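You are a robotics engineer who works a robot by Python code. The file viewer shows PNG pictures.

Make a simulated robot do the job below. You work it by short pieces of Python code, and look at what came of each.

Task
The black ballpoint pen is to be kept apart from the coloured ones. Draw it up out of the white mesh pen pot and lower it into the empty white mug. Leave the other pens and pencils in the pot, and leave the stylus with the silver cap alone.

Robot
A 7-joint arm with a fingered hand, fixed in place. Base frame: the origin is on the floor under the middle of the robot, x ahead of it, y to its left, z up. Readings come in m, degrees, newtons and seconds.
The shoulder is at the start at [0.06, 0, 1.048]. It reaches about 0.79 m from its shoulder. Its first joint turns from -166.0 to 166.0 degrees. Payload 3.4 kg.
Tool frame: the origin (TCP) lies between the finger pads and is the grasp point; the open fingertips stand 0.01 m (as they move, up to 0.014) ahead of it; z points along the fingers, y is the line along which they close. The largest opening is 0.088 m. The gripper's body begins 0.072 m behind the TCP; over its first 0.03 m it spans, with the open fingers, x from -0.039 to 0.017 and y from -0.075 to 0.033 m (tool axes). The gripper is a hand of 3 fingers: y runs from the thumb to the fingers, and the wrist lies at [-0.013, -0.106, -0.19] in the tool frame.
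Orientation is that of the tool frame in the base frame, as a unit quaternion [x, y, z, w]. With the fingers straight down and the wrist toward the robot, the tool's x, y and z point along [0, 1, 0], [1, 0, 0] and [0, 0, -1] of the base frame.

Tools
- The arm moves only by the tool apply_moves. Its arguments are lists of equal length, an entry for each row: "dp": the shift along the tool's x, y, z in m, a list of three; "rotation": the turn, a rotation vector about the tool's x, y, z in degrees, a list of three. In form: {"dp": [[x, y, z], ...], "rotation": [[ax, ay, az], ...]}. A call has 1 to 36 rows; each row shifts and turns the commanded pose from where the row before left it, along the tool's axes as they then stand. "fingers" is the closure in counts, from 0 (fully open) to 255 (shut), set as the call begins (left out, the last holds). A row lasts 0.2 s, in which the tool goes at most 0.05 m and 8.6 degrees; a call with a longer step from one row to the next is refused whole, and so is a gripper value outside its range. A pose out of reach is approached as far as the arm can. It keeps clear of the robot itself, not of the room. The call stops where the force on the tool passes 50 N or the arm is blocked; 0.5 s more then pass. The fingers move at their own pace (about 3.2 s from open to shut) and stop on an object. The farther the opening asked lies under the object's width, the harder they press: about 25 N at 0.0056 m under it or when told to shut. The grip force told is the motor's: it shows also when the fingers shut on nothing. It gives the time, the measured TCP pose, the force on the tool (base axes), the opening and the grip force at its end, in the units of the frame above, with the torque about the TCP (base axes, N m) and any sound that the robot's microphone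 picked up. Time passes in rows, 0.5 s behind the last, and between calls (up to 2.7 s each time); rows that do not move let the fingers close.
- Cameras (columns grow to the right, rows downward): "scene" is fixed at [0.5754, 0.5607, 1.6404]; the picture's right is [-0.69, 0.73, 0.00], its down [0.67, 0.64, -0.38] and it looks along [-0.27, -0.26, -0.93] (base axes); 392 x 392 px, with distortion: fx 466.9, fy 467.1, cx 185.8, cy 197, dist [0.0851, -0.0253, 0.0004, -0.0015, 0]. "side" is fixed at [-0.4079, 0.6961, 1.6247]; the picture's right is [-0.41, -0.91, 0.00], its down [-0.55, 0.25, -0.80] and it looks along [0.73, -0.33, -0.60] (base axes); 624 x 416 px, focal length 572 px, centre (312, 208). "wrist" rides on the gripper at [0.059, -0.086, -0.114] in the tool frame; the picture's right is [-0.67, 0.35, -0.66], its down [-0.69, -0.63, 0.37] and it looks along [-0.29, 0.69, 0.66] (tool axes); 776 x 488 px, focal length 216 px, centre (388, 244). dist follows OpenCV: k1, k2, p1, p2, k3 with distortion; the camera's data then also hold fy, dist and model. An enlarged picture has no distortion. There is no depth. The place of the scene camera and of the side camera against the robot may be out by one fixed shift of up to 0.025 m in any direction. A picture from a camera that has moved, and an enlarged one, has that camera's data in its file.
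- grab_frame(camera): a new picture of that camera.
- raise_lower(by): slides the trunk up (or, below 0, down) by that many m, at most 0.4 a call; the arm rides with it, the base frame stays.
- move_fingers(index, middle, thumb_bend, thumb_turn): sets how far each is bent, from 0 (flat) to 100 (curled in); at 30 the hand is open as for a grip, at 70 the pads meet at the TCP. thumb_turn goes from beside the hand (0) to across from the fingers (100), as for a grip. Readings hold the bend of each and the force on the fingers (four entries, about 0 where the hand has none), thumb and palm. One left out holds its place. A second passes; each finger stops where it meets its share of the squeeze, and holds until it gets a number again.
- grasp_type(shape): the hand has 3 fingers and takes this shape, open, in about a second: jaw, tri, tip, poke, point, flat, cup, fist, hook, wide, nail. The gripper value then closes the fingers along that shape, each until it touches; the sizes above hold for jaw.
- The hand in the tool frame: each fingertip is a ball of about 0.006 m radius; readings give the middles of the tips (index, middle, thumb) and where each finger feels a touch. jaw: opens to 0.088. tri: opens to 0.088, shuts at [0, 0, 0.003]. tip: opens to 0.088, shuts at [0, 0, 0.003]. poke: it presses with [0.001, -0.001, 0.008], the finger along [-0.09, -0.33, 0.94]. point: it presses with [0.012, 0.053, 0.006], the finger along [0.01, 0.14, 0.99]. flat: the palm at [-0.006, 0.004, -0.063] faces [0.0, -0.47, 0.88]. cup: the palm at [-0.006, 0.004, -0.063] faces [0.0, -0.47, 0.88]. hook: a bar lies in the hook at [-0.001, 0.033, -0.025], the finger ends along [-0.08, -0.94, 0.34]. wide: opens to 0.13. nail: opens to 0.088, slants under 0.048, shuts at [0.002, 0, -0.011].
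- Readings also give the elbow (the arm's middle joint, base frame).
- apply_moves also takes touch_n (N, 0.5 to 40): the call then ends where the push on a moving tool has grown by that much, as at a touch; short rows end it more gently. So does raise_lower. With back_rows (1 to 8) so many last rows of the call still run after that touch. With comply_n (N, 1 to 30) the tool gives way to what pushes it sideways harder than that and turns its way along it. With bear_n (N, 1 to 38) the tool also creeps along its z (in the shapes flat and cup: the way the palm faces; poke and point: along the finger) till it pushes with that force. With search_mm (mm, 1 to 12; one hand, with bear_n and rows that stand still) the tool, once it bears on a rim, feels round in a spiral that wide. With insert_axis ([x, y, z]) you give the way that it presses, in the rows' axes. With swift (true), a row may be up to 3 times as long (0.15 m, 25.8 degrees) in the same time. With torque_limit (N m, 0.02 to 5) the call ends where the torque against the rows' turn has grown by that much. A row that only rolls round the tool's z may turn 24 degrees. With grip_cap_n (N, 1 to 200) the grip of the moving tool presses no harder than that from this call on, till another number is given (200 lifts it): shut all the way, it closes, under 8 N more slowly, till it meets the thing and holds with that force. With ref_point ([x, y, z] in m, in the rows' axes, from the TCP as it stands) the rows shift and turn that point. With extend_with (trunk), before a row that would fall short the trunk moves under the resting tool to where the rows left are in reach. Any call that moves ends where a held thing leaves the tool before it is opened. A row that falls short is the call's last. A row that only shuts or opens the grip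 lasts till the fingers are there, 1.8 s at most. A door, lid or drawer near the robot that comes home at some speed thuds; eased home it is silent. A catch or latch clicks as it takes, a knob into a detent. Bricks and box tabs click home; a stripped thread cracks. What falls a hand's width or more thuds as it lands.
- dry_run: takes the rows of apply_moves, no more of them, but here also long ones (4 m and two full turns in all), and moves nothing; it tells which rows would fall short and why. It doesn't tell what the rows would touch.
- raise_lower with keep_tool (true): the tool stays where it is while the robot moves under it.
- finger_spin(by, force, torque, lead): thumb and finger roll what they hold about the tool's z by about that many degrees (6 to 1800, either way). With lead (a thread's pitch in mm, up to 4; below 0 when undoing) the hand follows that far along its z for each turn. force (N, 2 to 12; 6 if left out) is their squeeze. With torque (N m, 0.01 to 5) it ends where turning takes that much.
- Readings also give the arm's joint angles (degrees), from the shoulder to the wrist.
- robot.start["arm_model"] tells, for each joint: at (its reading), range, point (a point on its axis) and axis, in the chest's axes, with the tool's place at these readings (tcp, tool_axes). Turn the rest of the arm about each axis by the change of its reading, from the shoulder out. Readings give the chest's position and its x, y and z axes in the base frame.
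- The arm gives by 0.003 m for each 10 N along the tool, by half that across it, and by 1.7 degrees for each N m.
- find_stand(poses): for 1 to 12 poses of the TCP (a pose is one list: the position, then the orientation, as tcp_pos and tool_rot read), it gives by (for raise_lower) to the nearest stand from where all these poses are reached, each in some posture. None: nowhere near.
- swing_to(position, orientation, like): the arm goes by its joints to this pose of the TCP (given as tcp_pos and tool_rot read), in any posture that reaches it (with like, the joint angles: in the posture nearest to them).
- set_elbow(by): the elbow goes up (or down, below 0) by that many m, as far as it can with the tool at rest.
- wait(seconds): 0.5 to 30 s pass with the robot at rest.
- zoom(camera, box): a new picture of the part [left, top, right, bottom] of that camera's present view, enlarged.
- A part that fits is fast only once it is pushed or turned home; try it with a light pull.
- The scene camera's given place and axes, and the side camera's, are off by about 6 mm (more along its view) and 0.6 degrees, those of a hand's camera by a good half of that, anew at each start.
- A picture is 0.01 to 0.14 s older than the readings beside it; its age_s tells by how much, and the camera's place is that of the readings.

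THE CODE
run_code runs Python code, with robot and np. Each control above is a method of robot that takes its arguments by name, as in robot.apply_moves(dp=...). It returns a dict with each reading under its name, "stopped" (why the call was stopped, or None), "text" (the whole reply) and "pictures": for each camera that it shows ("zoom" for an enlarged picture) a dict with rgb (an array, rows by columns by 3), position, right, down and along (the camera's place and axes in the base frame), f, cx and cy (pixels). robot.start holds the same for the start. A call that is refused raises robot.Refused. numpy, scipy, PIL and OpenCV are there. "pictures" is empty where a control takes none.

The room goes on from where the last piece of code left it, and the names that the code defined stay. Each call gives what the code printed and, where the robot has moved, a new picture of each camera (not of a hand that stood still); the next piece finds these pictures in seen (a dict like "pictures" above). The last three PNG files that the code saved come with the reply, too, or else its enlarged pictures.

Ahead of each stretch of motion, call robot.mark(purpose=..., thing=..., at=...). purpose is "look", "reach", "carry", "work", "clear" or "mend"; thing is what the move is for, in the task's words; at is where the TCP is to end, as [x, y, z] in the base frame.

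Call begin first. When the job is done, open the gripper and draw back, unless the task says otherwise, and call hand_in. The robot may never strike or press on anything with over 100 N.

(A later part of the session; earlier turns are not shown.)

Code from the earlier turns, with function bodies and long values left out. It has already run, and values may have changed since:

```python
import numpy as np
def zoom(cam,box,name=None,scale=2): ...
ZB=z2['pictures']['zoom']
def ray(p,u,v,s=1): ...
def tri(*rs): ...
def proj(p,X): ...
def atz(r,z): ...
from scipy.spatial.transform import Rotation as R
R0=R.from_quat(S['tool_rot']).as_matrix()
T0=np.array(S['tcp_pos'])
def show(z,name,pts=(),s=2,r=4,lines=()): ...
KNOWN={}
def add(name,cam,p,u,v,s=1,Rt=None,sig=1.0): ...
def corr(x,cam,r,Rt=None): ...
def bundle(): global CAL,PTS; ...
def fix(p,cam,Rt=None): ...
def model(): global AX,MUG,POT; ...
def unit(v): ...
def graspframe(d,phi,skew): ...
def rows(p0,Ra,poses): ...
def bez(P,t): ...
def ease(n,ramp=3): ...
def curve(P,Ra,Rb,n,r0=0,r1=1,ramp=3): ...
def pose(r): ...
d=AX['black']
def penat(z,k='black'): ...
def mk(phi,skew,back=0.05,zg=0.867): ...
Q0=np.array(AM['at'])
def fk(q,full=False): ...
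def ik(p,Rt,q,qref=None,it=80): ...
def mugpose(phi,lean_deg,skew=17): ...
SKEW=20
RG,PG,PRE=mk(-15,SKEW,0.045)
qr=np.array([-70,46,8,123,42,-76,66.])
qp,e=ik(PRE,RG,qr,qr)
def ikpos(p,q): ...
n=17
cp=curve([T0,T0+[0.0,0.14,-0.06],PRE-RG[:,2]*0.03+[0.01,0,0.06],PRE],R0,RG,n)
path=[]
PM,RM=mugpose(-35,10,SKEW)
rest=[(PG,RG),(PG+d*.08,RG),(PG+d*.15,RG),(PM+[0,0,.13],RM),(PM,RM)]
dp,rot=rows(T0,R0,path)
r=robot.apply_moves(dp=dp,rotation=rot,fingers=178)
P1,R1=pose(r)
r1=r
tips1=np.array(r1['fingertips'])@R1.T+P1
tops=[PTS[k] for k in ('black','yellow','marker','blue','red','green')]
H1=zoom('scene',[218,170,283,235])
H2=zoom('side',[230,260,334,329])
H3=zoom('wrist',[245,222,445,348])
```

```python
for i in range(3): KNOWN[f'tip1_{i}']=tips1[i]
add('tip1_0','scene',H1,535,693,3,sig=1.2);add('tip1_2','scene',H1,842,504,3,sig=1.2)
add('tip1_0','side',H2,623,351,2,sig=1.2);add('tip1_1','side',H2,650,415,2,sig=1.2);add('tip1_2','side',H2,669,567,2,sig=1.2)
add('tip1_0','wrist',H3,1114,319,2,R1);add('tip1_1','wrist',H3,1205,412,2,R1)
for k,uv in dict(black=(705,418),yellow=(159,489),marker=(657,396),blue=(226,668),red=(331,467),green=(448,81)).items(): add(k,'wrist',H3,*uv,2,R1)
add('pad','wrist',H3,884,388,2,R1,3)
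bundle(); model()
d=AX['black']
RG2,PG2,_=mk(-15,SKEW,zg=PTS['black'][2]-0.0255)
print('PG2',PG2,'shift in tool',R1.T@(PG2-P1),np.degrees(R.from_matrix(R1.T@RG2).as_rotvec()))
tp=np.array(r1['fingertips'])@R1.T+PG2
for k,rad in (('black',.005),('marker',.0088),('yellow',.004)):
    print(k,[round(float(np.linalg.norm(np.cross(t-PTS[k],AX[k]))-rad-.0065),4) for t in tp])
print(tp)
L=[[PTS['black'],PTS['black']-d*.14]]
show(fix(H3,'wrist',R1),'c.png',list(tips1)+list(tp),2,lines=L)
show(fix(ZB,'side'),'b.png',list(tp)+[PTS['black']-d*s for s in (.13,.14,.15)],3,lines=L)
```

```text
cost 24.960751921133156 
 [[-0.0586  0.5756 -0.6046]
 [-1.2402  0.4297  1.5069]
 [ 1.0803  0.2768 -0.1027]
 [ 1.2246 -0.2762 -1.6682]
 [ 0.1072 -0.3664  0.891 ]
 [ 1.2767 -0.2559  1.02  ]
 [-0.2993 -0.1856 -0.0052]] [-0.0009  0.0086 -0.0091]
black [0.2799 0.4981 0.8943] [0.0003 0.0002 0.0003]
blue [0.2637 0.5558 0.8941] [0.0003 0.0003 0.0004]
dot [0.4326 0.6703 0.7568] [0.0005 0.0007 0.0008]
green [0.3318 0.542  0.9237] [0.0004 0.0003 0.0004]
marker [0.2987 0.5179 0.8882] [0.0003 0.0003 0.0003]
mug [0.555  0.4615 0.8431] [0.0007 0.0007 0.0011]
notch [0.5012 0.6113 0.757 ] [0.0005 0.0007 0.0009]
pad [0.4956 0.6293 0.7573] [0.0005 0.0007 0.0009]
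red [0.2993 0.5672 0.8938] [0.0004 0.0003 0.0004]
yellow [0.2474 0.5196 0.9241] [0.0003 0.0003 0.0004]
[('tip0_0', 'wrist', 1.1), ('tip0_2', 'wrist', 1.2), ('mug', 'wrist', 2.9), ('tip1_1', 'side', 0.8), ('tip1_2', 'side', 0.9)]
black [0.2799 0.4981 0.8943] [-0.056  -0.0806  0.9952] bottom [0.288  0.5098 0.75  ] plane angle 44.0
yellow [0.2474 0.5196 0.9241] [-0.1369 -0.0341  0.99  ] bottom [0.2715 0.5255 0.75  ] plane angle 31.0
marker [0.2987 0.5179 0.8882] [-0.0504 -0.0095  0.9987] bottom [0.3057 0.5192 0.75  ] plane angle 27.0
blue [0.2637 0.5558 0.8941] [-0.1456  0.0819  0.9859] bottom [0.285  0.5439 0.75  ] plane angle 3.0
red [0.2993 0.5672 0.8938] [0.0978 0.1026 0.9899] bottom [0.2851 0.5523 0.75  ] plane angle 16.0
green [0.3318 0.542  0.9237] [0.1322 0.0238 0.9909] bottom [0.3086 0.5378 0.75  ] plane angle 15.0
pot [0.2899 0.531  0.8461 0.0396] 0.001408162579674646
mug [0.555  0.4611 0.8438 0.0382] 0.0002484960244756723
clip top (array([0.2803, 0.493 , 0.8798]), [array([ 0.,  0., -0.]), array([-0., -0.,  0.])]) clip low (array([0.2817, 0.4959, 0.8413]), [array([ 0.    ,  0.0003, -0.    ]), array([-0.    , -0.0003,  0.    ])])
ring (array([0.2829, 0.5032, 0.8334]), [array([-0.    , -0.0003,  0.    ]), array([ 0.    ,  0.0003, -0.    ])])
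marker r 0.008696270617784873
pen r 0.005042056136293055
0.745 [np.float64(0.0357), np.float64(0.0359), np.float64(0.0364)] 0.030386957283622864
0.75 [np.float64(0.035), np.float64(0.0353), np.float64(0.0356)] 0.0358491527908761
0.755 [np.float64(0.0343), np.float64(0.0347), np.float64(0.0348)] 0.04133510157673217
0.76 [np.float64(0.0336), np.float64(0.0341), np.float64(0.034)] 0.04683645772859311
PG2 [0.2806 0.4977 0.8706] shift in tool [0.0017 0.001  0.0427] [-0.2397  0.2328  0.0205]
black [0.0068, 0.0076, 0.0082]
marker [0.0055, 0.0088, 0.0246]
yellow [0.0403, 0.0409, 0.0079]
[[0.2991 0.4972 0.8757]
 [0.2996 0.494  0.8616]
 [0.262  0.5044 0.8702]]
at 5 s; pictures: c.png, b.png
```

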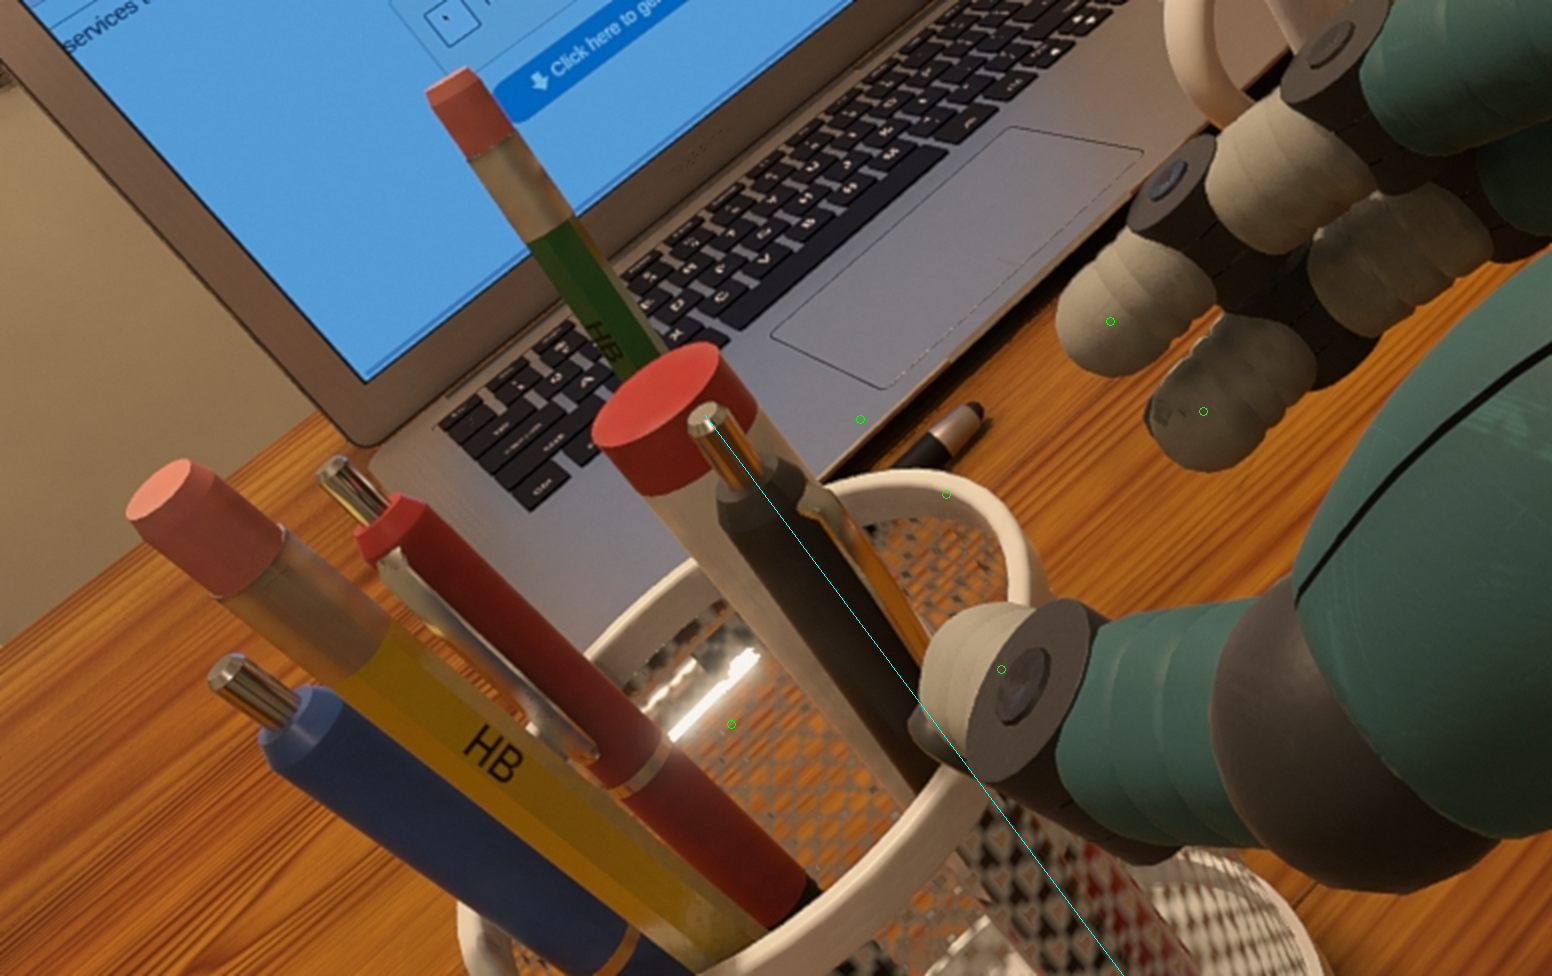

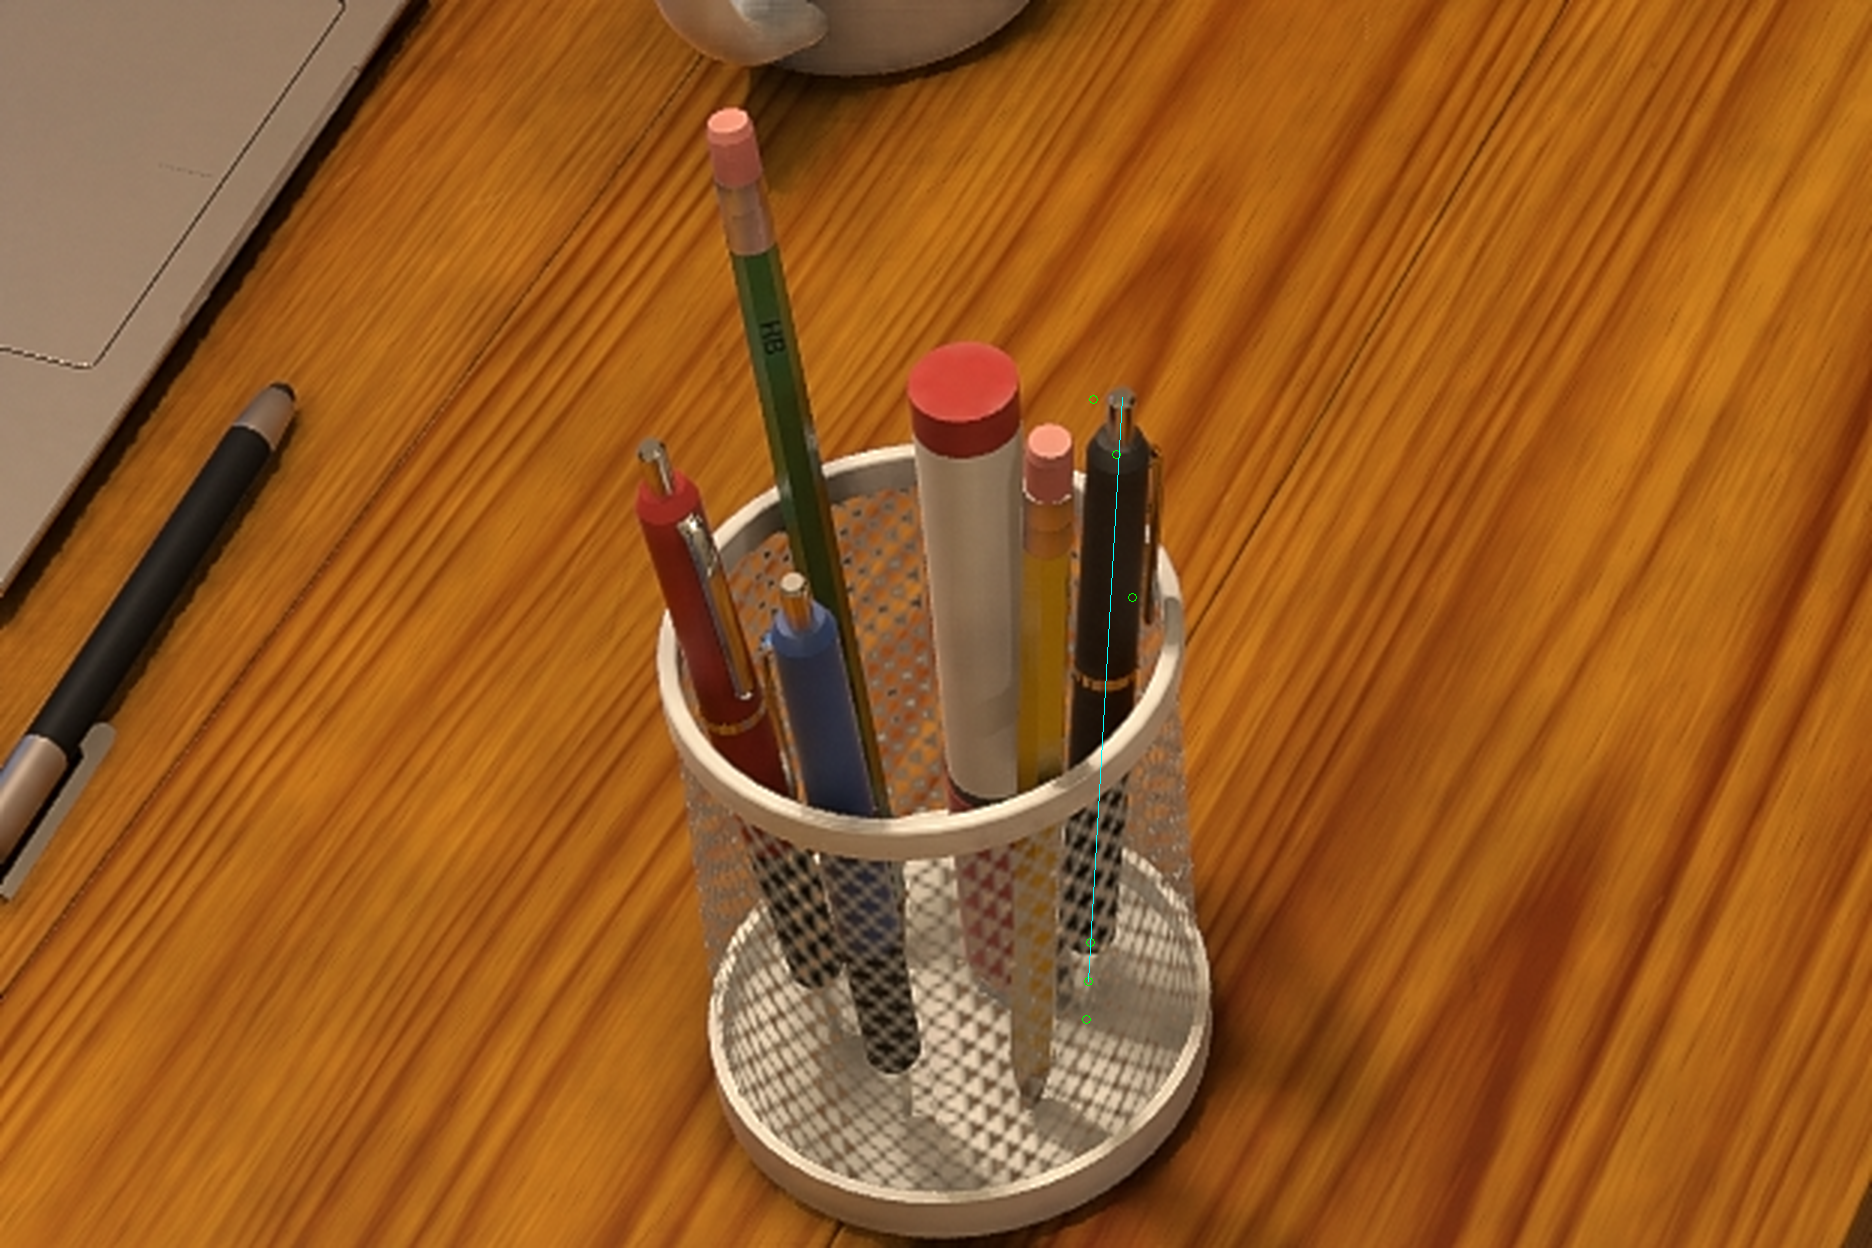

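```python
sh=R1.T@(PG2-P1)+[0,0,0.0007]
robot.mark(purpose='reach',thing='black ballpoint pen',at=(P1+R1@sh).tolist())
w=np.diff(np.r_[0,ease(5,2)])
r=robot.apply_moves(dp=[(sh*k).tolist() for k in w],rotation=[[0,0,0]]*5)
print(r['text']); r2=r
P2,R2=pose(r)
def pen_in_tool(P,Rt,top,d):
    t=Rt.T@(top-P); a=Rt.T@d
    return [t-a*(t[0]-x)/a[0] for x in (0.0055,0.0007,-0.009)]
print(pen_in_tool(P2,R2,PTS['black'],d))
tips2=np.array(r['fingertips'])@R2.T+P2
tops=[PTS[k] for k in ('black','yellow','marker','blue','red','green')]
H1=zoom('scene',[233,190,298,255]); show(fix(H1,'scene'),'a.png',list(tips2)+tops,2)
H2=zoom('side',[210,270,314,339]); show(fix(H2,'side'),'b.png',list(tips2)+tops,2)
H3=zoom('wrist',[280,222,480,348]); show(fix(H3,'wrist',R2),'c.png',list(tips2)+tops,2)
```

```text
clock: 6.0
tcp_pos: [0.2813, 0.4988, 0.8713]
tool_rot: [0.623, 0.49, 0.491, -0.361]
ft_force: [-1.1, -0.5, -0.2]
ft_torque: [-0.01, 0.01, -0.01]
opening: 0.0267
gripper_force: 0.1
shape: jaw
bend: [58.0, 58.0, 58.0, 100.0]
finger forces: [0.1, 0.1, 0.0, 0.1, 0.0, 0.0]
fingertips: [[0.0055, 0.0182, 0.003], [-0.0089, 0.019, 0.0038], [0.0007, -0.0197, 0.0016]]
joint angles: [-63.6, 51.5, 15.7, 111.7, 40.0, -72.8, 58.3]
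elbow: [0.153, 0.2038, 1.1851]
joints allow a turn about the tool's z of: [200.0, -220.0]
trunk travel left (down, up): [-0.521, 0.069]
chest position: [-0.0008, 0.0015, 1.0475]
chest axes: [[1.0, 0.0, 0.0006], [0.0, 1.0, -0.0014], [-0.0006, 0.0014, 1.0]]
[array([ 0.0055, -0.0004, -0.0008]), array([ 0.0007, -0.0004,  0.001 ]), array([-0.009 , -0.0004,  0.0045])]
at 6 s; pictures: scene, wrist, side, a.png, b.png, c.png
```

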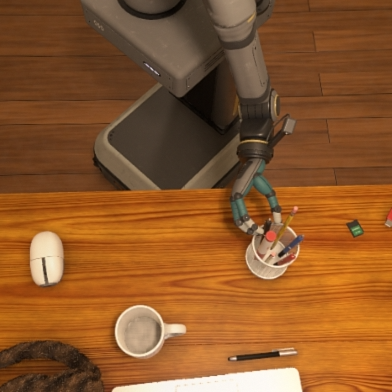

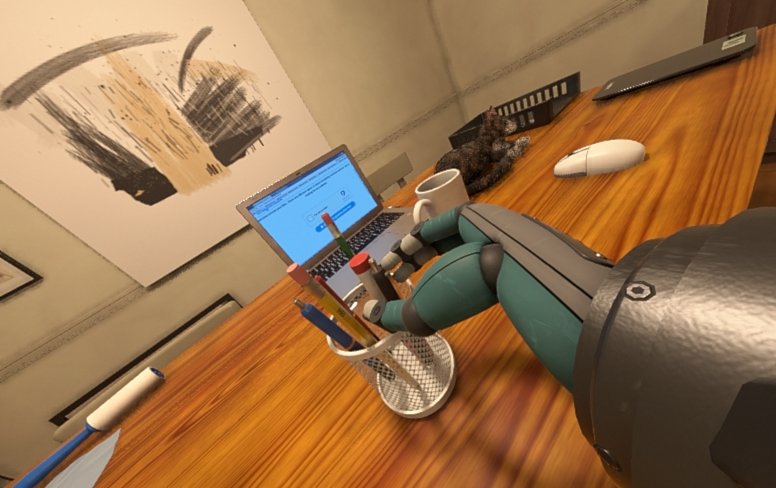

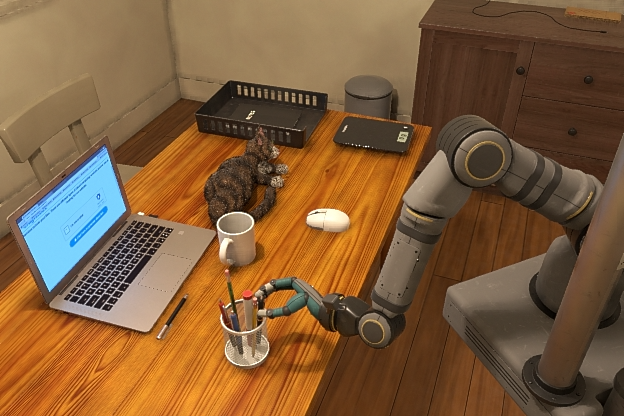

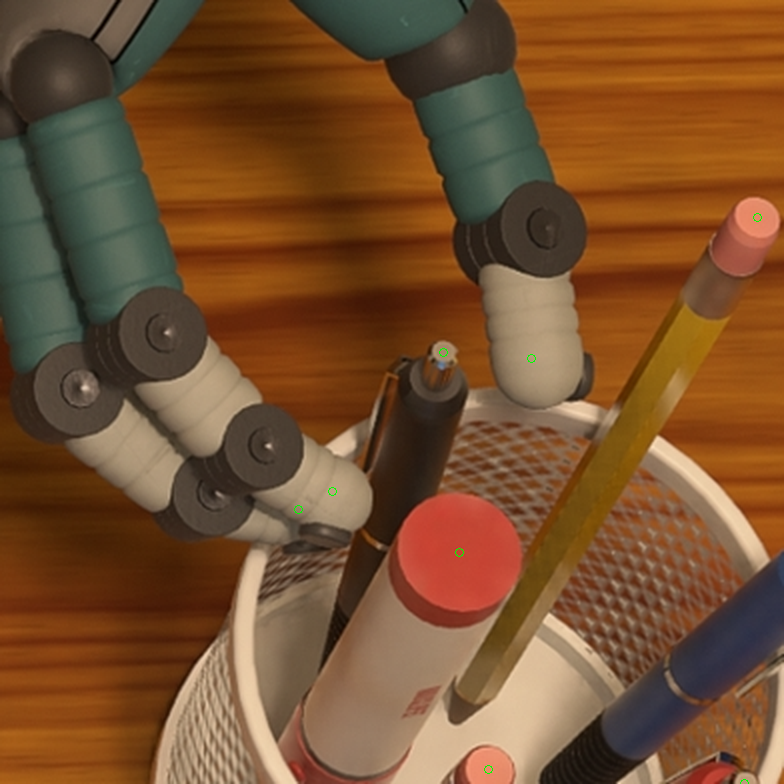

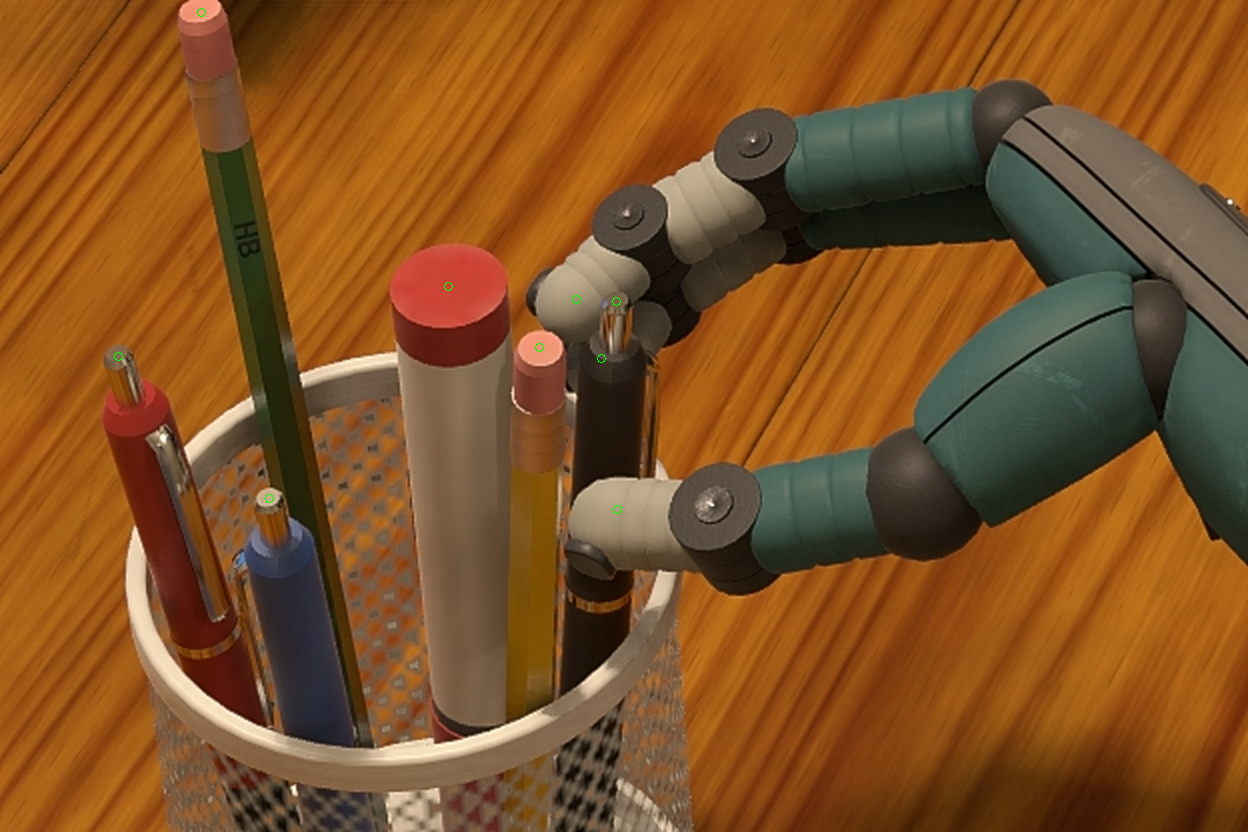

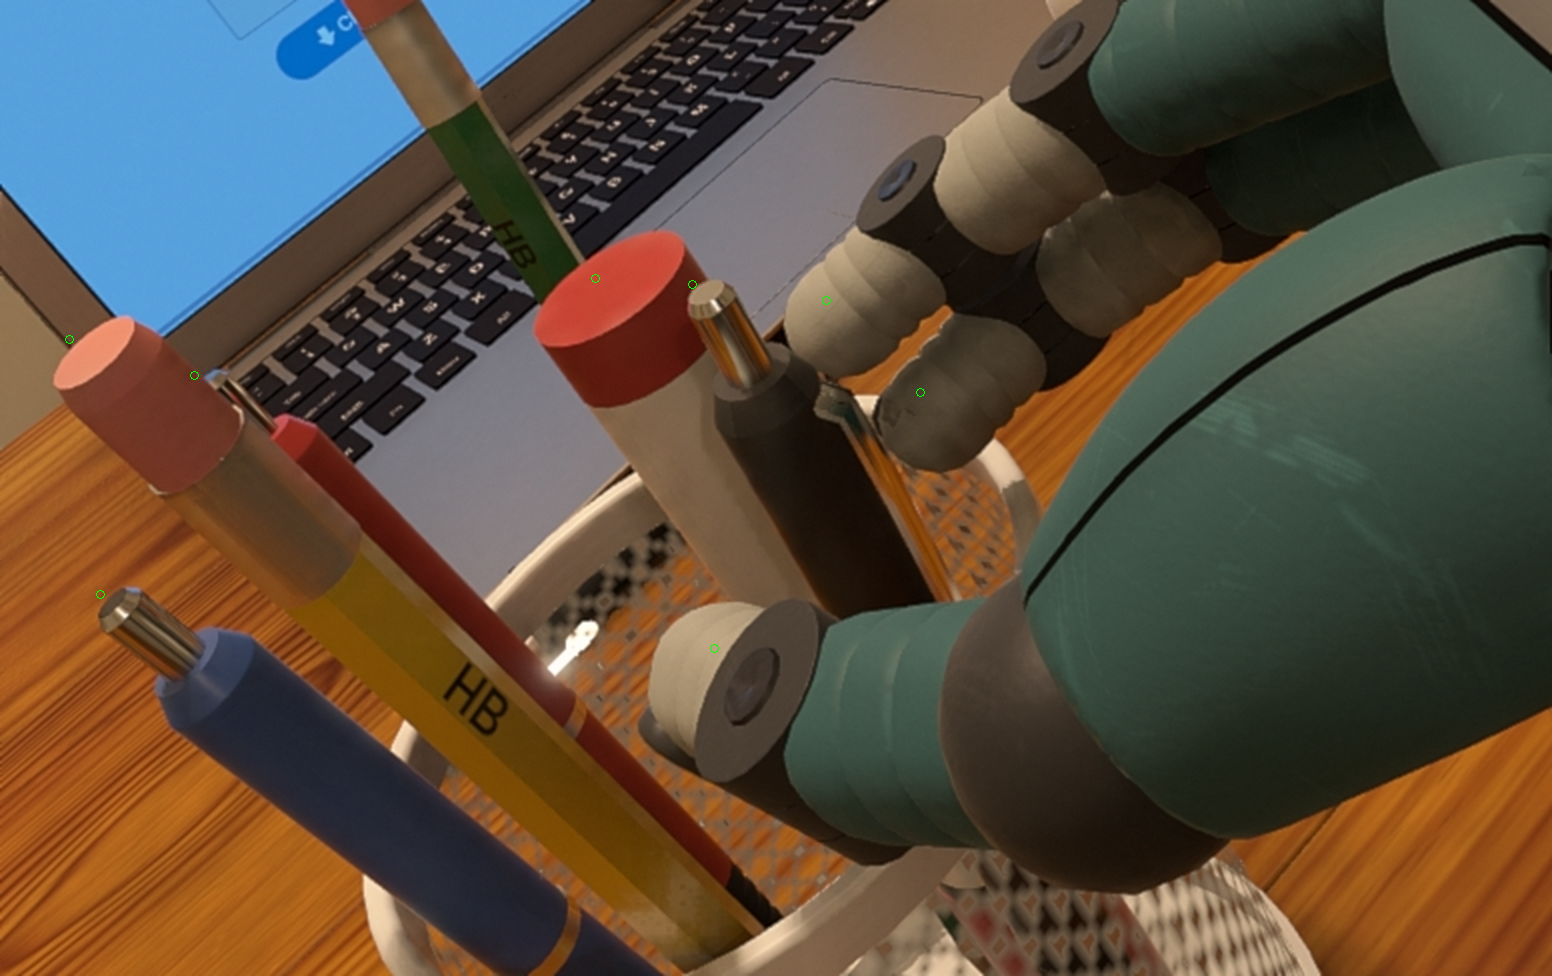

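```python
r=robot.apply_moves(dp=[[0,0,0]],rotation=[[0,0,0]],fingers=255,grip_cap_n=8)
print(r['text']); r3=r
P3,R3=pose(r)
tips3=np.array(r['fingertips'])@R3.T+P3
L=[[PTS['black'],PTS['black']-d*.145]]
H1=zoom('scene',[233,190,298,255]); show(fix(H1,'scene'),'a.png',list(tips3)+tops,2,lines=L)
H2=zoom('side',[190,275,320,365]); show(fix(H2,'side'),'b.png',list(tips3)+tops,2,lines=L)
H3=zoom('wrist',[280,222,480,348]); show(fix(H3,'wrist',R3),'c.png',list(tips3)+tops,2)
```

```text
clock: 7.5
tcp_pos: [0.2812, 0.4986, 0.8712]
tool_rot: [0.623, 0.491, 0.491, -0.361]
ft_force: [-0.8, -0.1, 0.5]
mean force: [-0.01, -0.21, -0.04]
ft_torque: [0.01, -0.02, -0.01]
opening: 0.004
gripper_force: 7.8
shape: jaw
bend: [70.0, 70.0, 66.0, 100.0]
finger forces: [4.1, 3.7, 0.0, 0.0, 7.7, 0.0]
fingertips: [[0.005, 0.0058, 0.0031], [-0.0097, 0.0053, 0.0034], [-0.0002, -0.0106, 0.0033]]
touch: [[0.0034, 0.0028, 0.0021], [-0.009, 0.0024, 0.0045], [-0.0004, -0.0071, 0.003]]
joint angles: [-63.6, 51.5, 15.7, 111.7, 39.9, -72.8, 58.3]
elbow: [0.153, 0.2038, 1.1851]
joints allow a turn about the tool's z of: [200.0, -220.0]
trunk travel left (down, up): [-0.521, 0.069]
chest position: [-0.0008, 0.0014, 1.0475]
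chest axes: [[1.0, 0.0, 0.0006], [0.0, 1.0, -0.0014], [-0.0006, 0.0014, 1.0]]
at 8 s; pictures: scene, wrist, side, a.png, b.png, c.png
```

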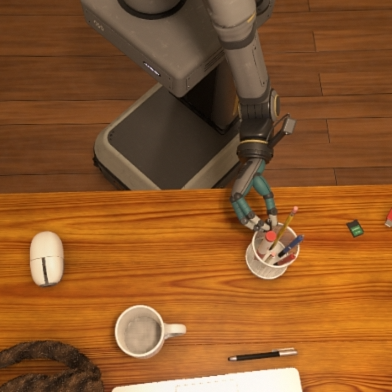

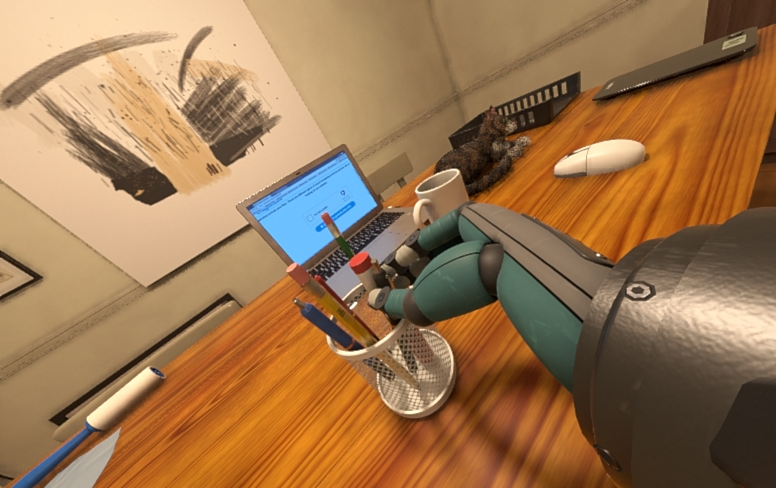

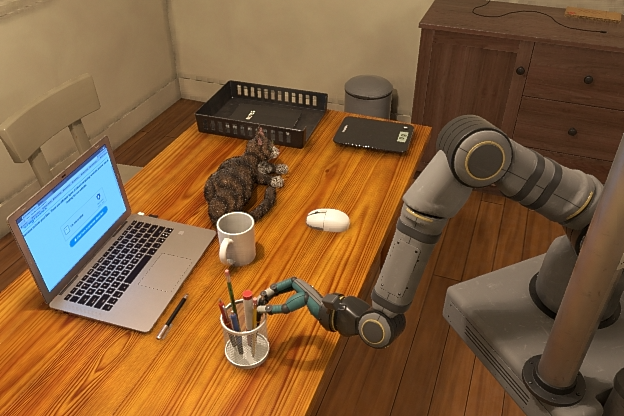

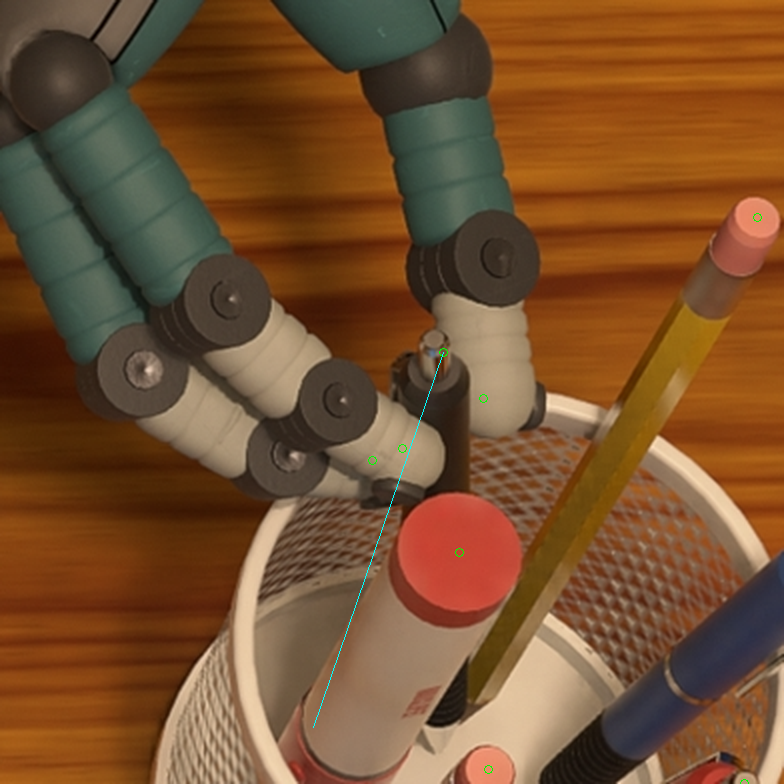

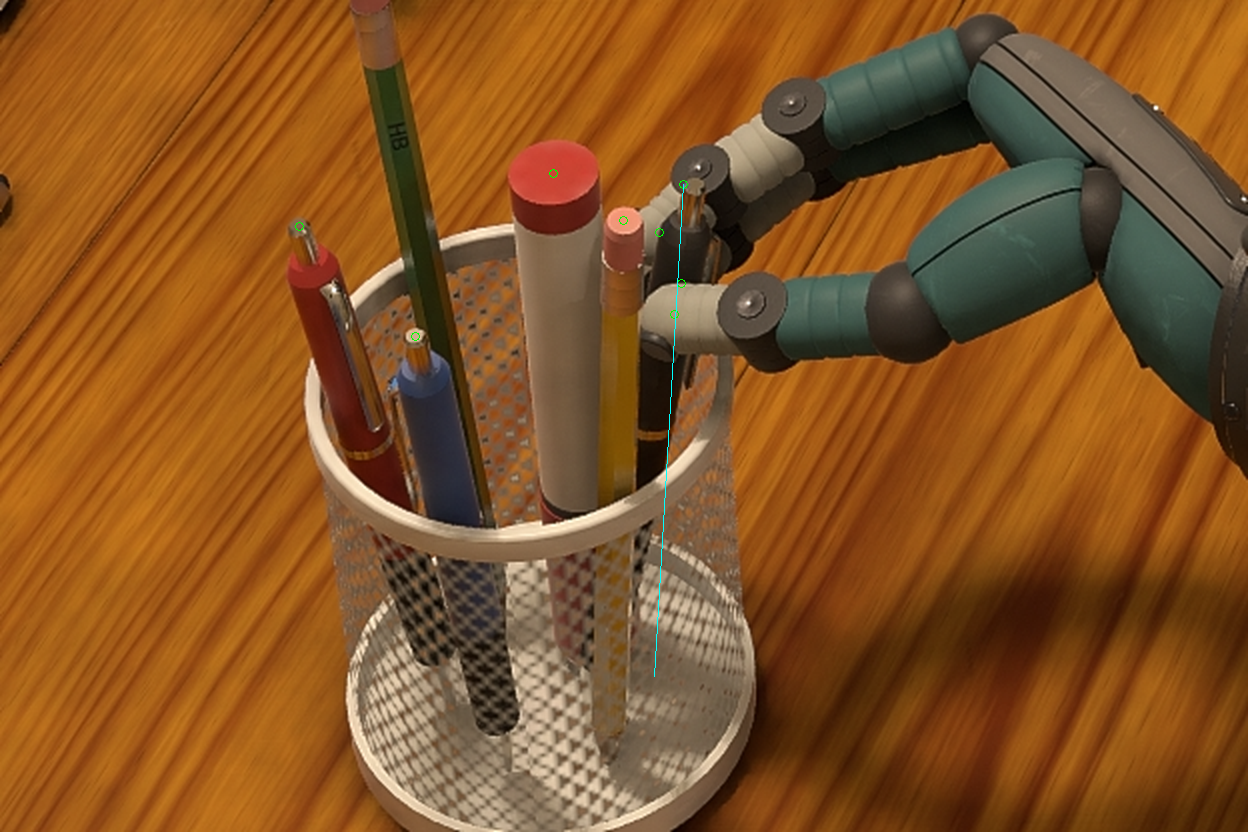

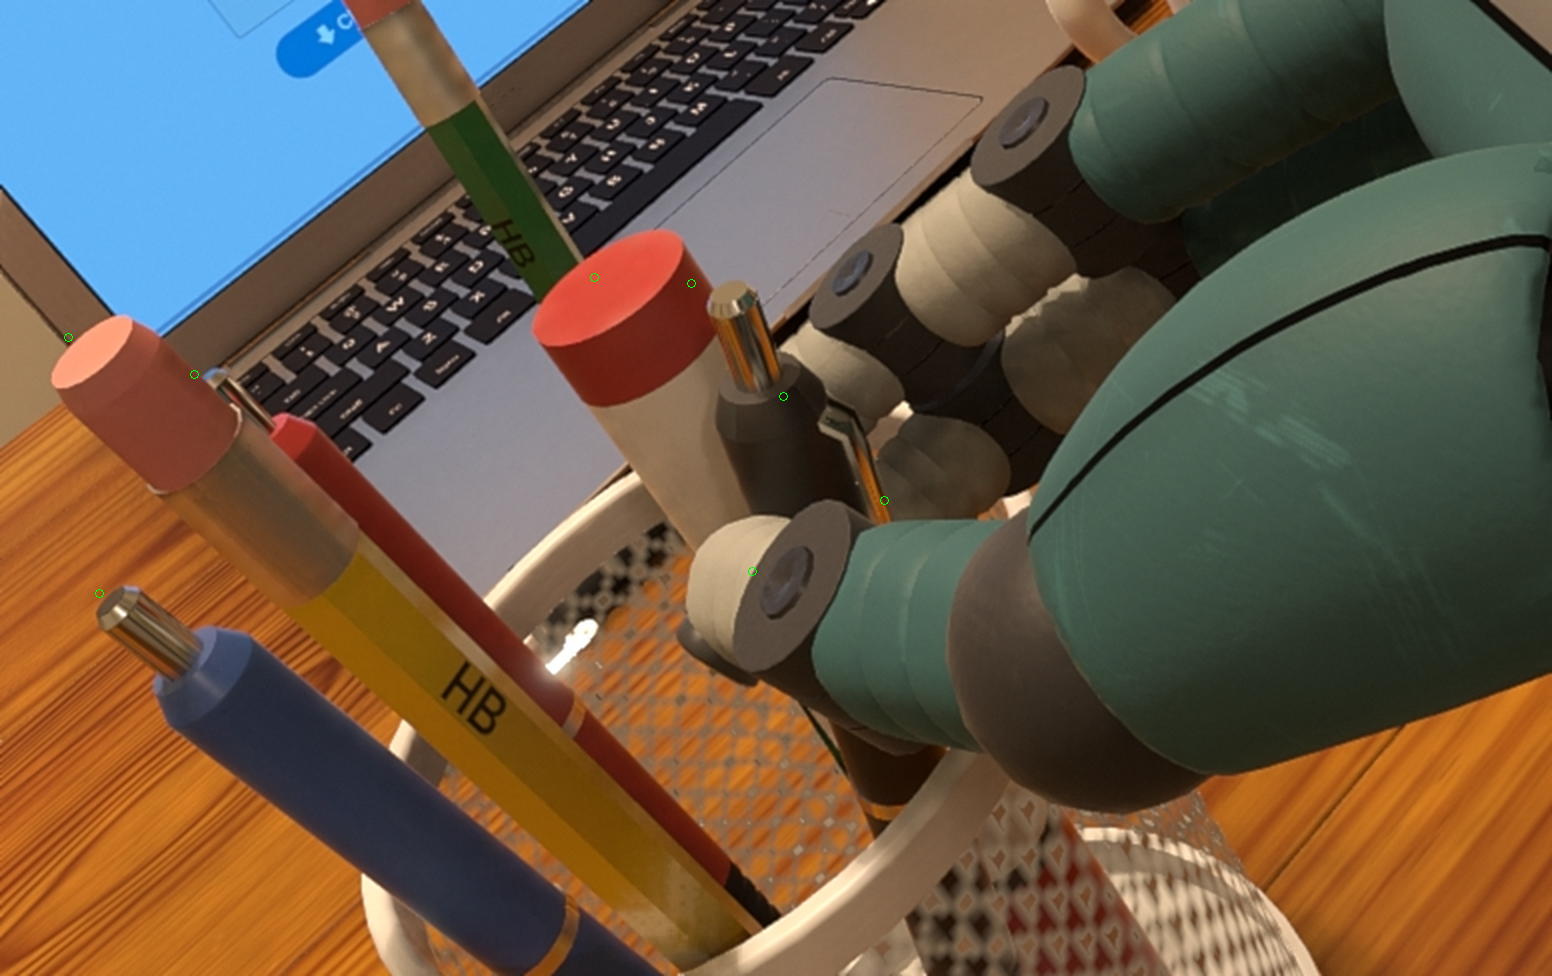

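```python
A=fix(H1,'scene');B=fix(H2,'side')
top,e=tri(ray(A,433,339,2),ray(B,695,186,2))
o1,d1=ray(A,445,708,2);o2,d2=ray(B,652,430,2)
dn=unit(np.cross(np.cross(d1,top-o1),np.cross(d2,top-o2))); dn*=np.sign(dn[2])
print(top,e,dn,'tip',top-dn*.145,'tool',R3.T@(top-P3),R3.T@dn)
assert dn[2]>.93 and np.linalg.norm((top-dn*.145)[:2]-POT[:2])<.02
end=P3+dn*.15
pl=[(P3+dn*.15*s,R3) for s in ease(11,3)]
dp,rot=rows(P3,R3,pl)
t=robot.dry_run(dp=dp,rotation=rot)['text'];print(t)
assert t.startswith('every')
robot.mark(purpose='carry',thing='black ballpoint pen',at=end.tolist())
r=robot.apply_moves(dp=dp,rotation=rot); print(r['text']); r4=r
P4,R4=pose(r)
```

```text
[0.2792 0.4959 0.8937] [array([-0.    , -0.0002,  0.    ]), array([ 0.    ,  0.0002, -0.    ])] [ 0.0266 -0.2126  0.9768] tip [0.2754 0.5267 0.7521] tool [ 0.021  -0.0005 -0.0088] [ 0.8896  0.112  -0.4429]
every row is in reach
fingertips at the last pose, as now bent (base frame): [[0.292, 0.469, 1.021], [0.292, 0.466, 1.007], [0.276, 0.472, 1.016]]
clock: 10.2
tcp_pos: [0.2856, 0.4675, 1.0168]
tool_rot: [0.624, 0.49, 0.491, -0.36]
ft_force: [-0.1, 0.9, -0.6]
ft_torque: [0.0, 0.02, 0.02]
opening: 0.0035
gripper_force: 8.2
shape: jaw
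bend: [70.0, 70.0, 66.0, 100.0]
finger forces: [3.8, 4.1, 0.0, 0.0, 8.0, 0.0]
fingertips: [[0.005, 0.0058, 0.0031], [-0.0088, 0.0047, 0.0037], [-0.0002, -0.0106, 0.0033]]
touch: [[0.0042, 0.0033, 0.0021], [-0.0086, 0.0021, 0.0033], [-0.0004, -0.0066, 0.0029]]
joint angles: [-57.5, 19.5, 20.2, 126.2, 49.7, -58.1, 48.0]
elbow: [0.1155, 0.1058, 1.2816]
joints allow a turn about the tool's z of: [230.0, -280.0]
trunk travel left (down, up): [-0.521, 0.069]
chest position: [-0.0009, 0.0012, 1.0475]
chest axes: [[1.0, 0.0, 0.0007], [0.0, 1.0, -0.0011], [-0.0007, 0.0011, 1.0]]
at 10 s; pictures: scene, wrist, side
```

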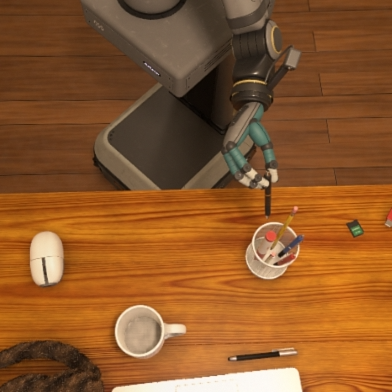

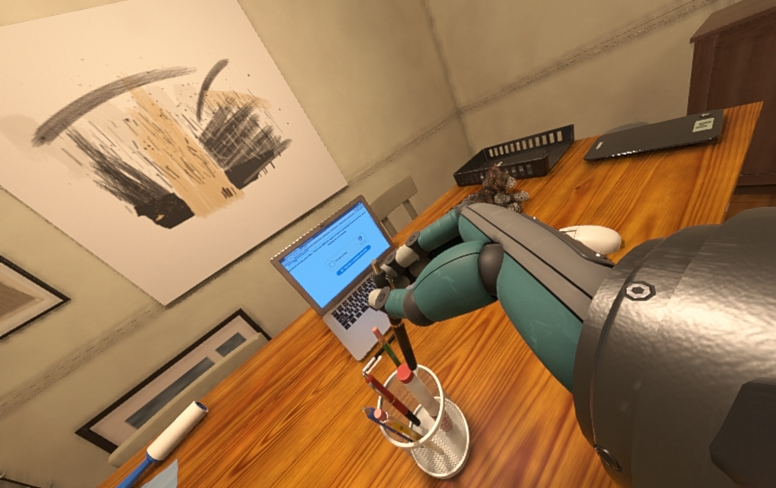

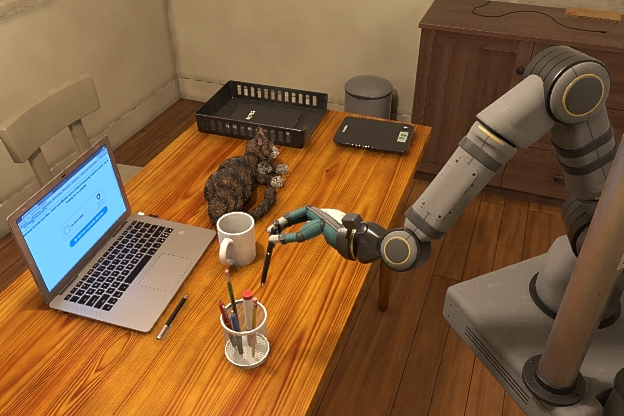

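```python
H1=zoom('scene',[235,160,300,225]); show(fix(H1,'scene'),'a.png',(),2)
H2=zoom('side',[215,212,335,292]); show(fix(H2,'side'),'b.png',(),2)
H3=zoom('wrist',[290,245,510,383]); show(fix(H3,'wrist',R4),'c.png',(),2)
```

```text
at 10 s; pictures: a.png, b.png, c.png
```

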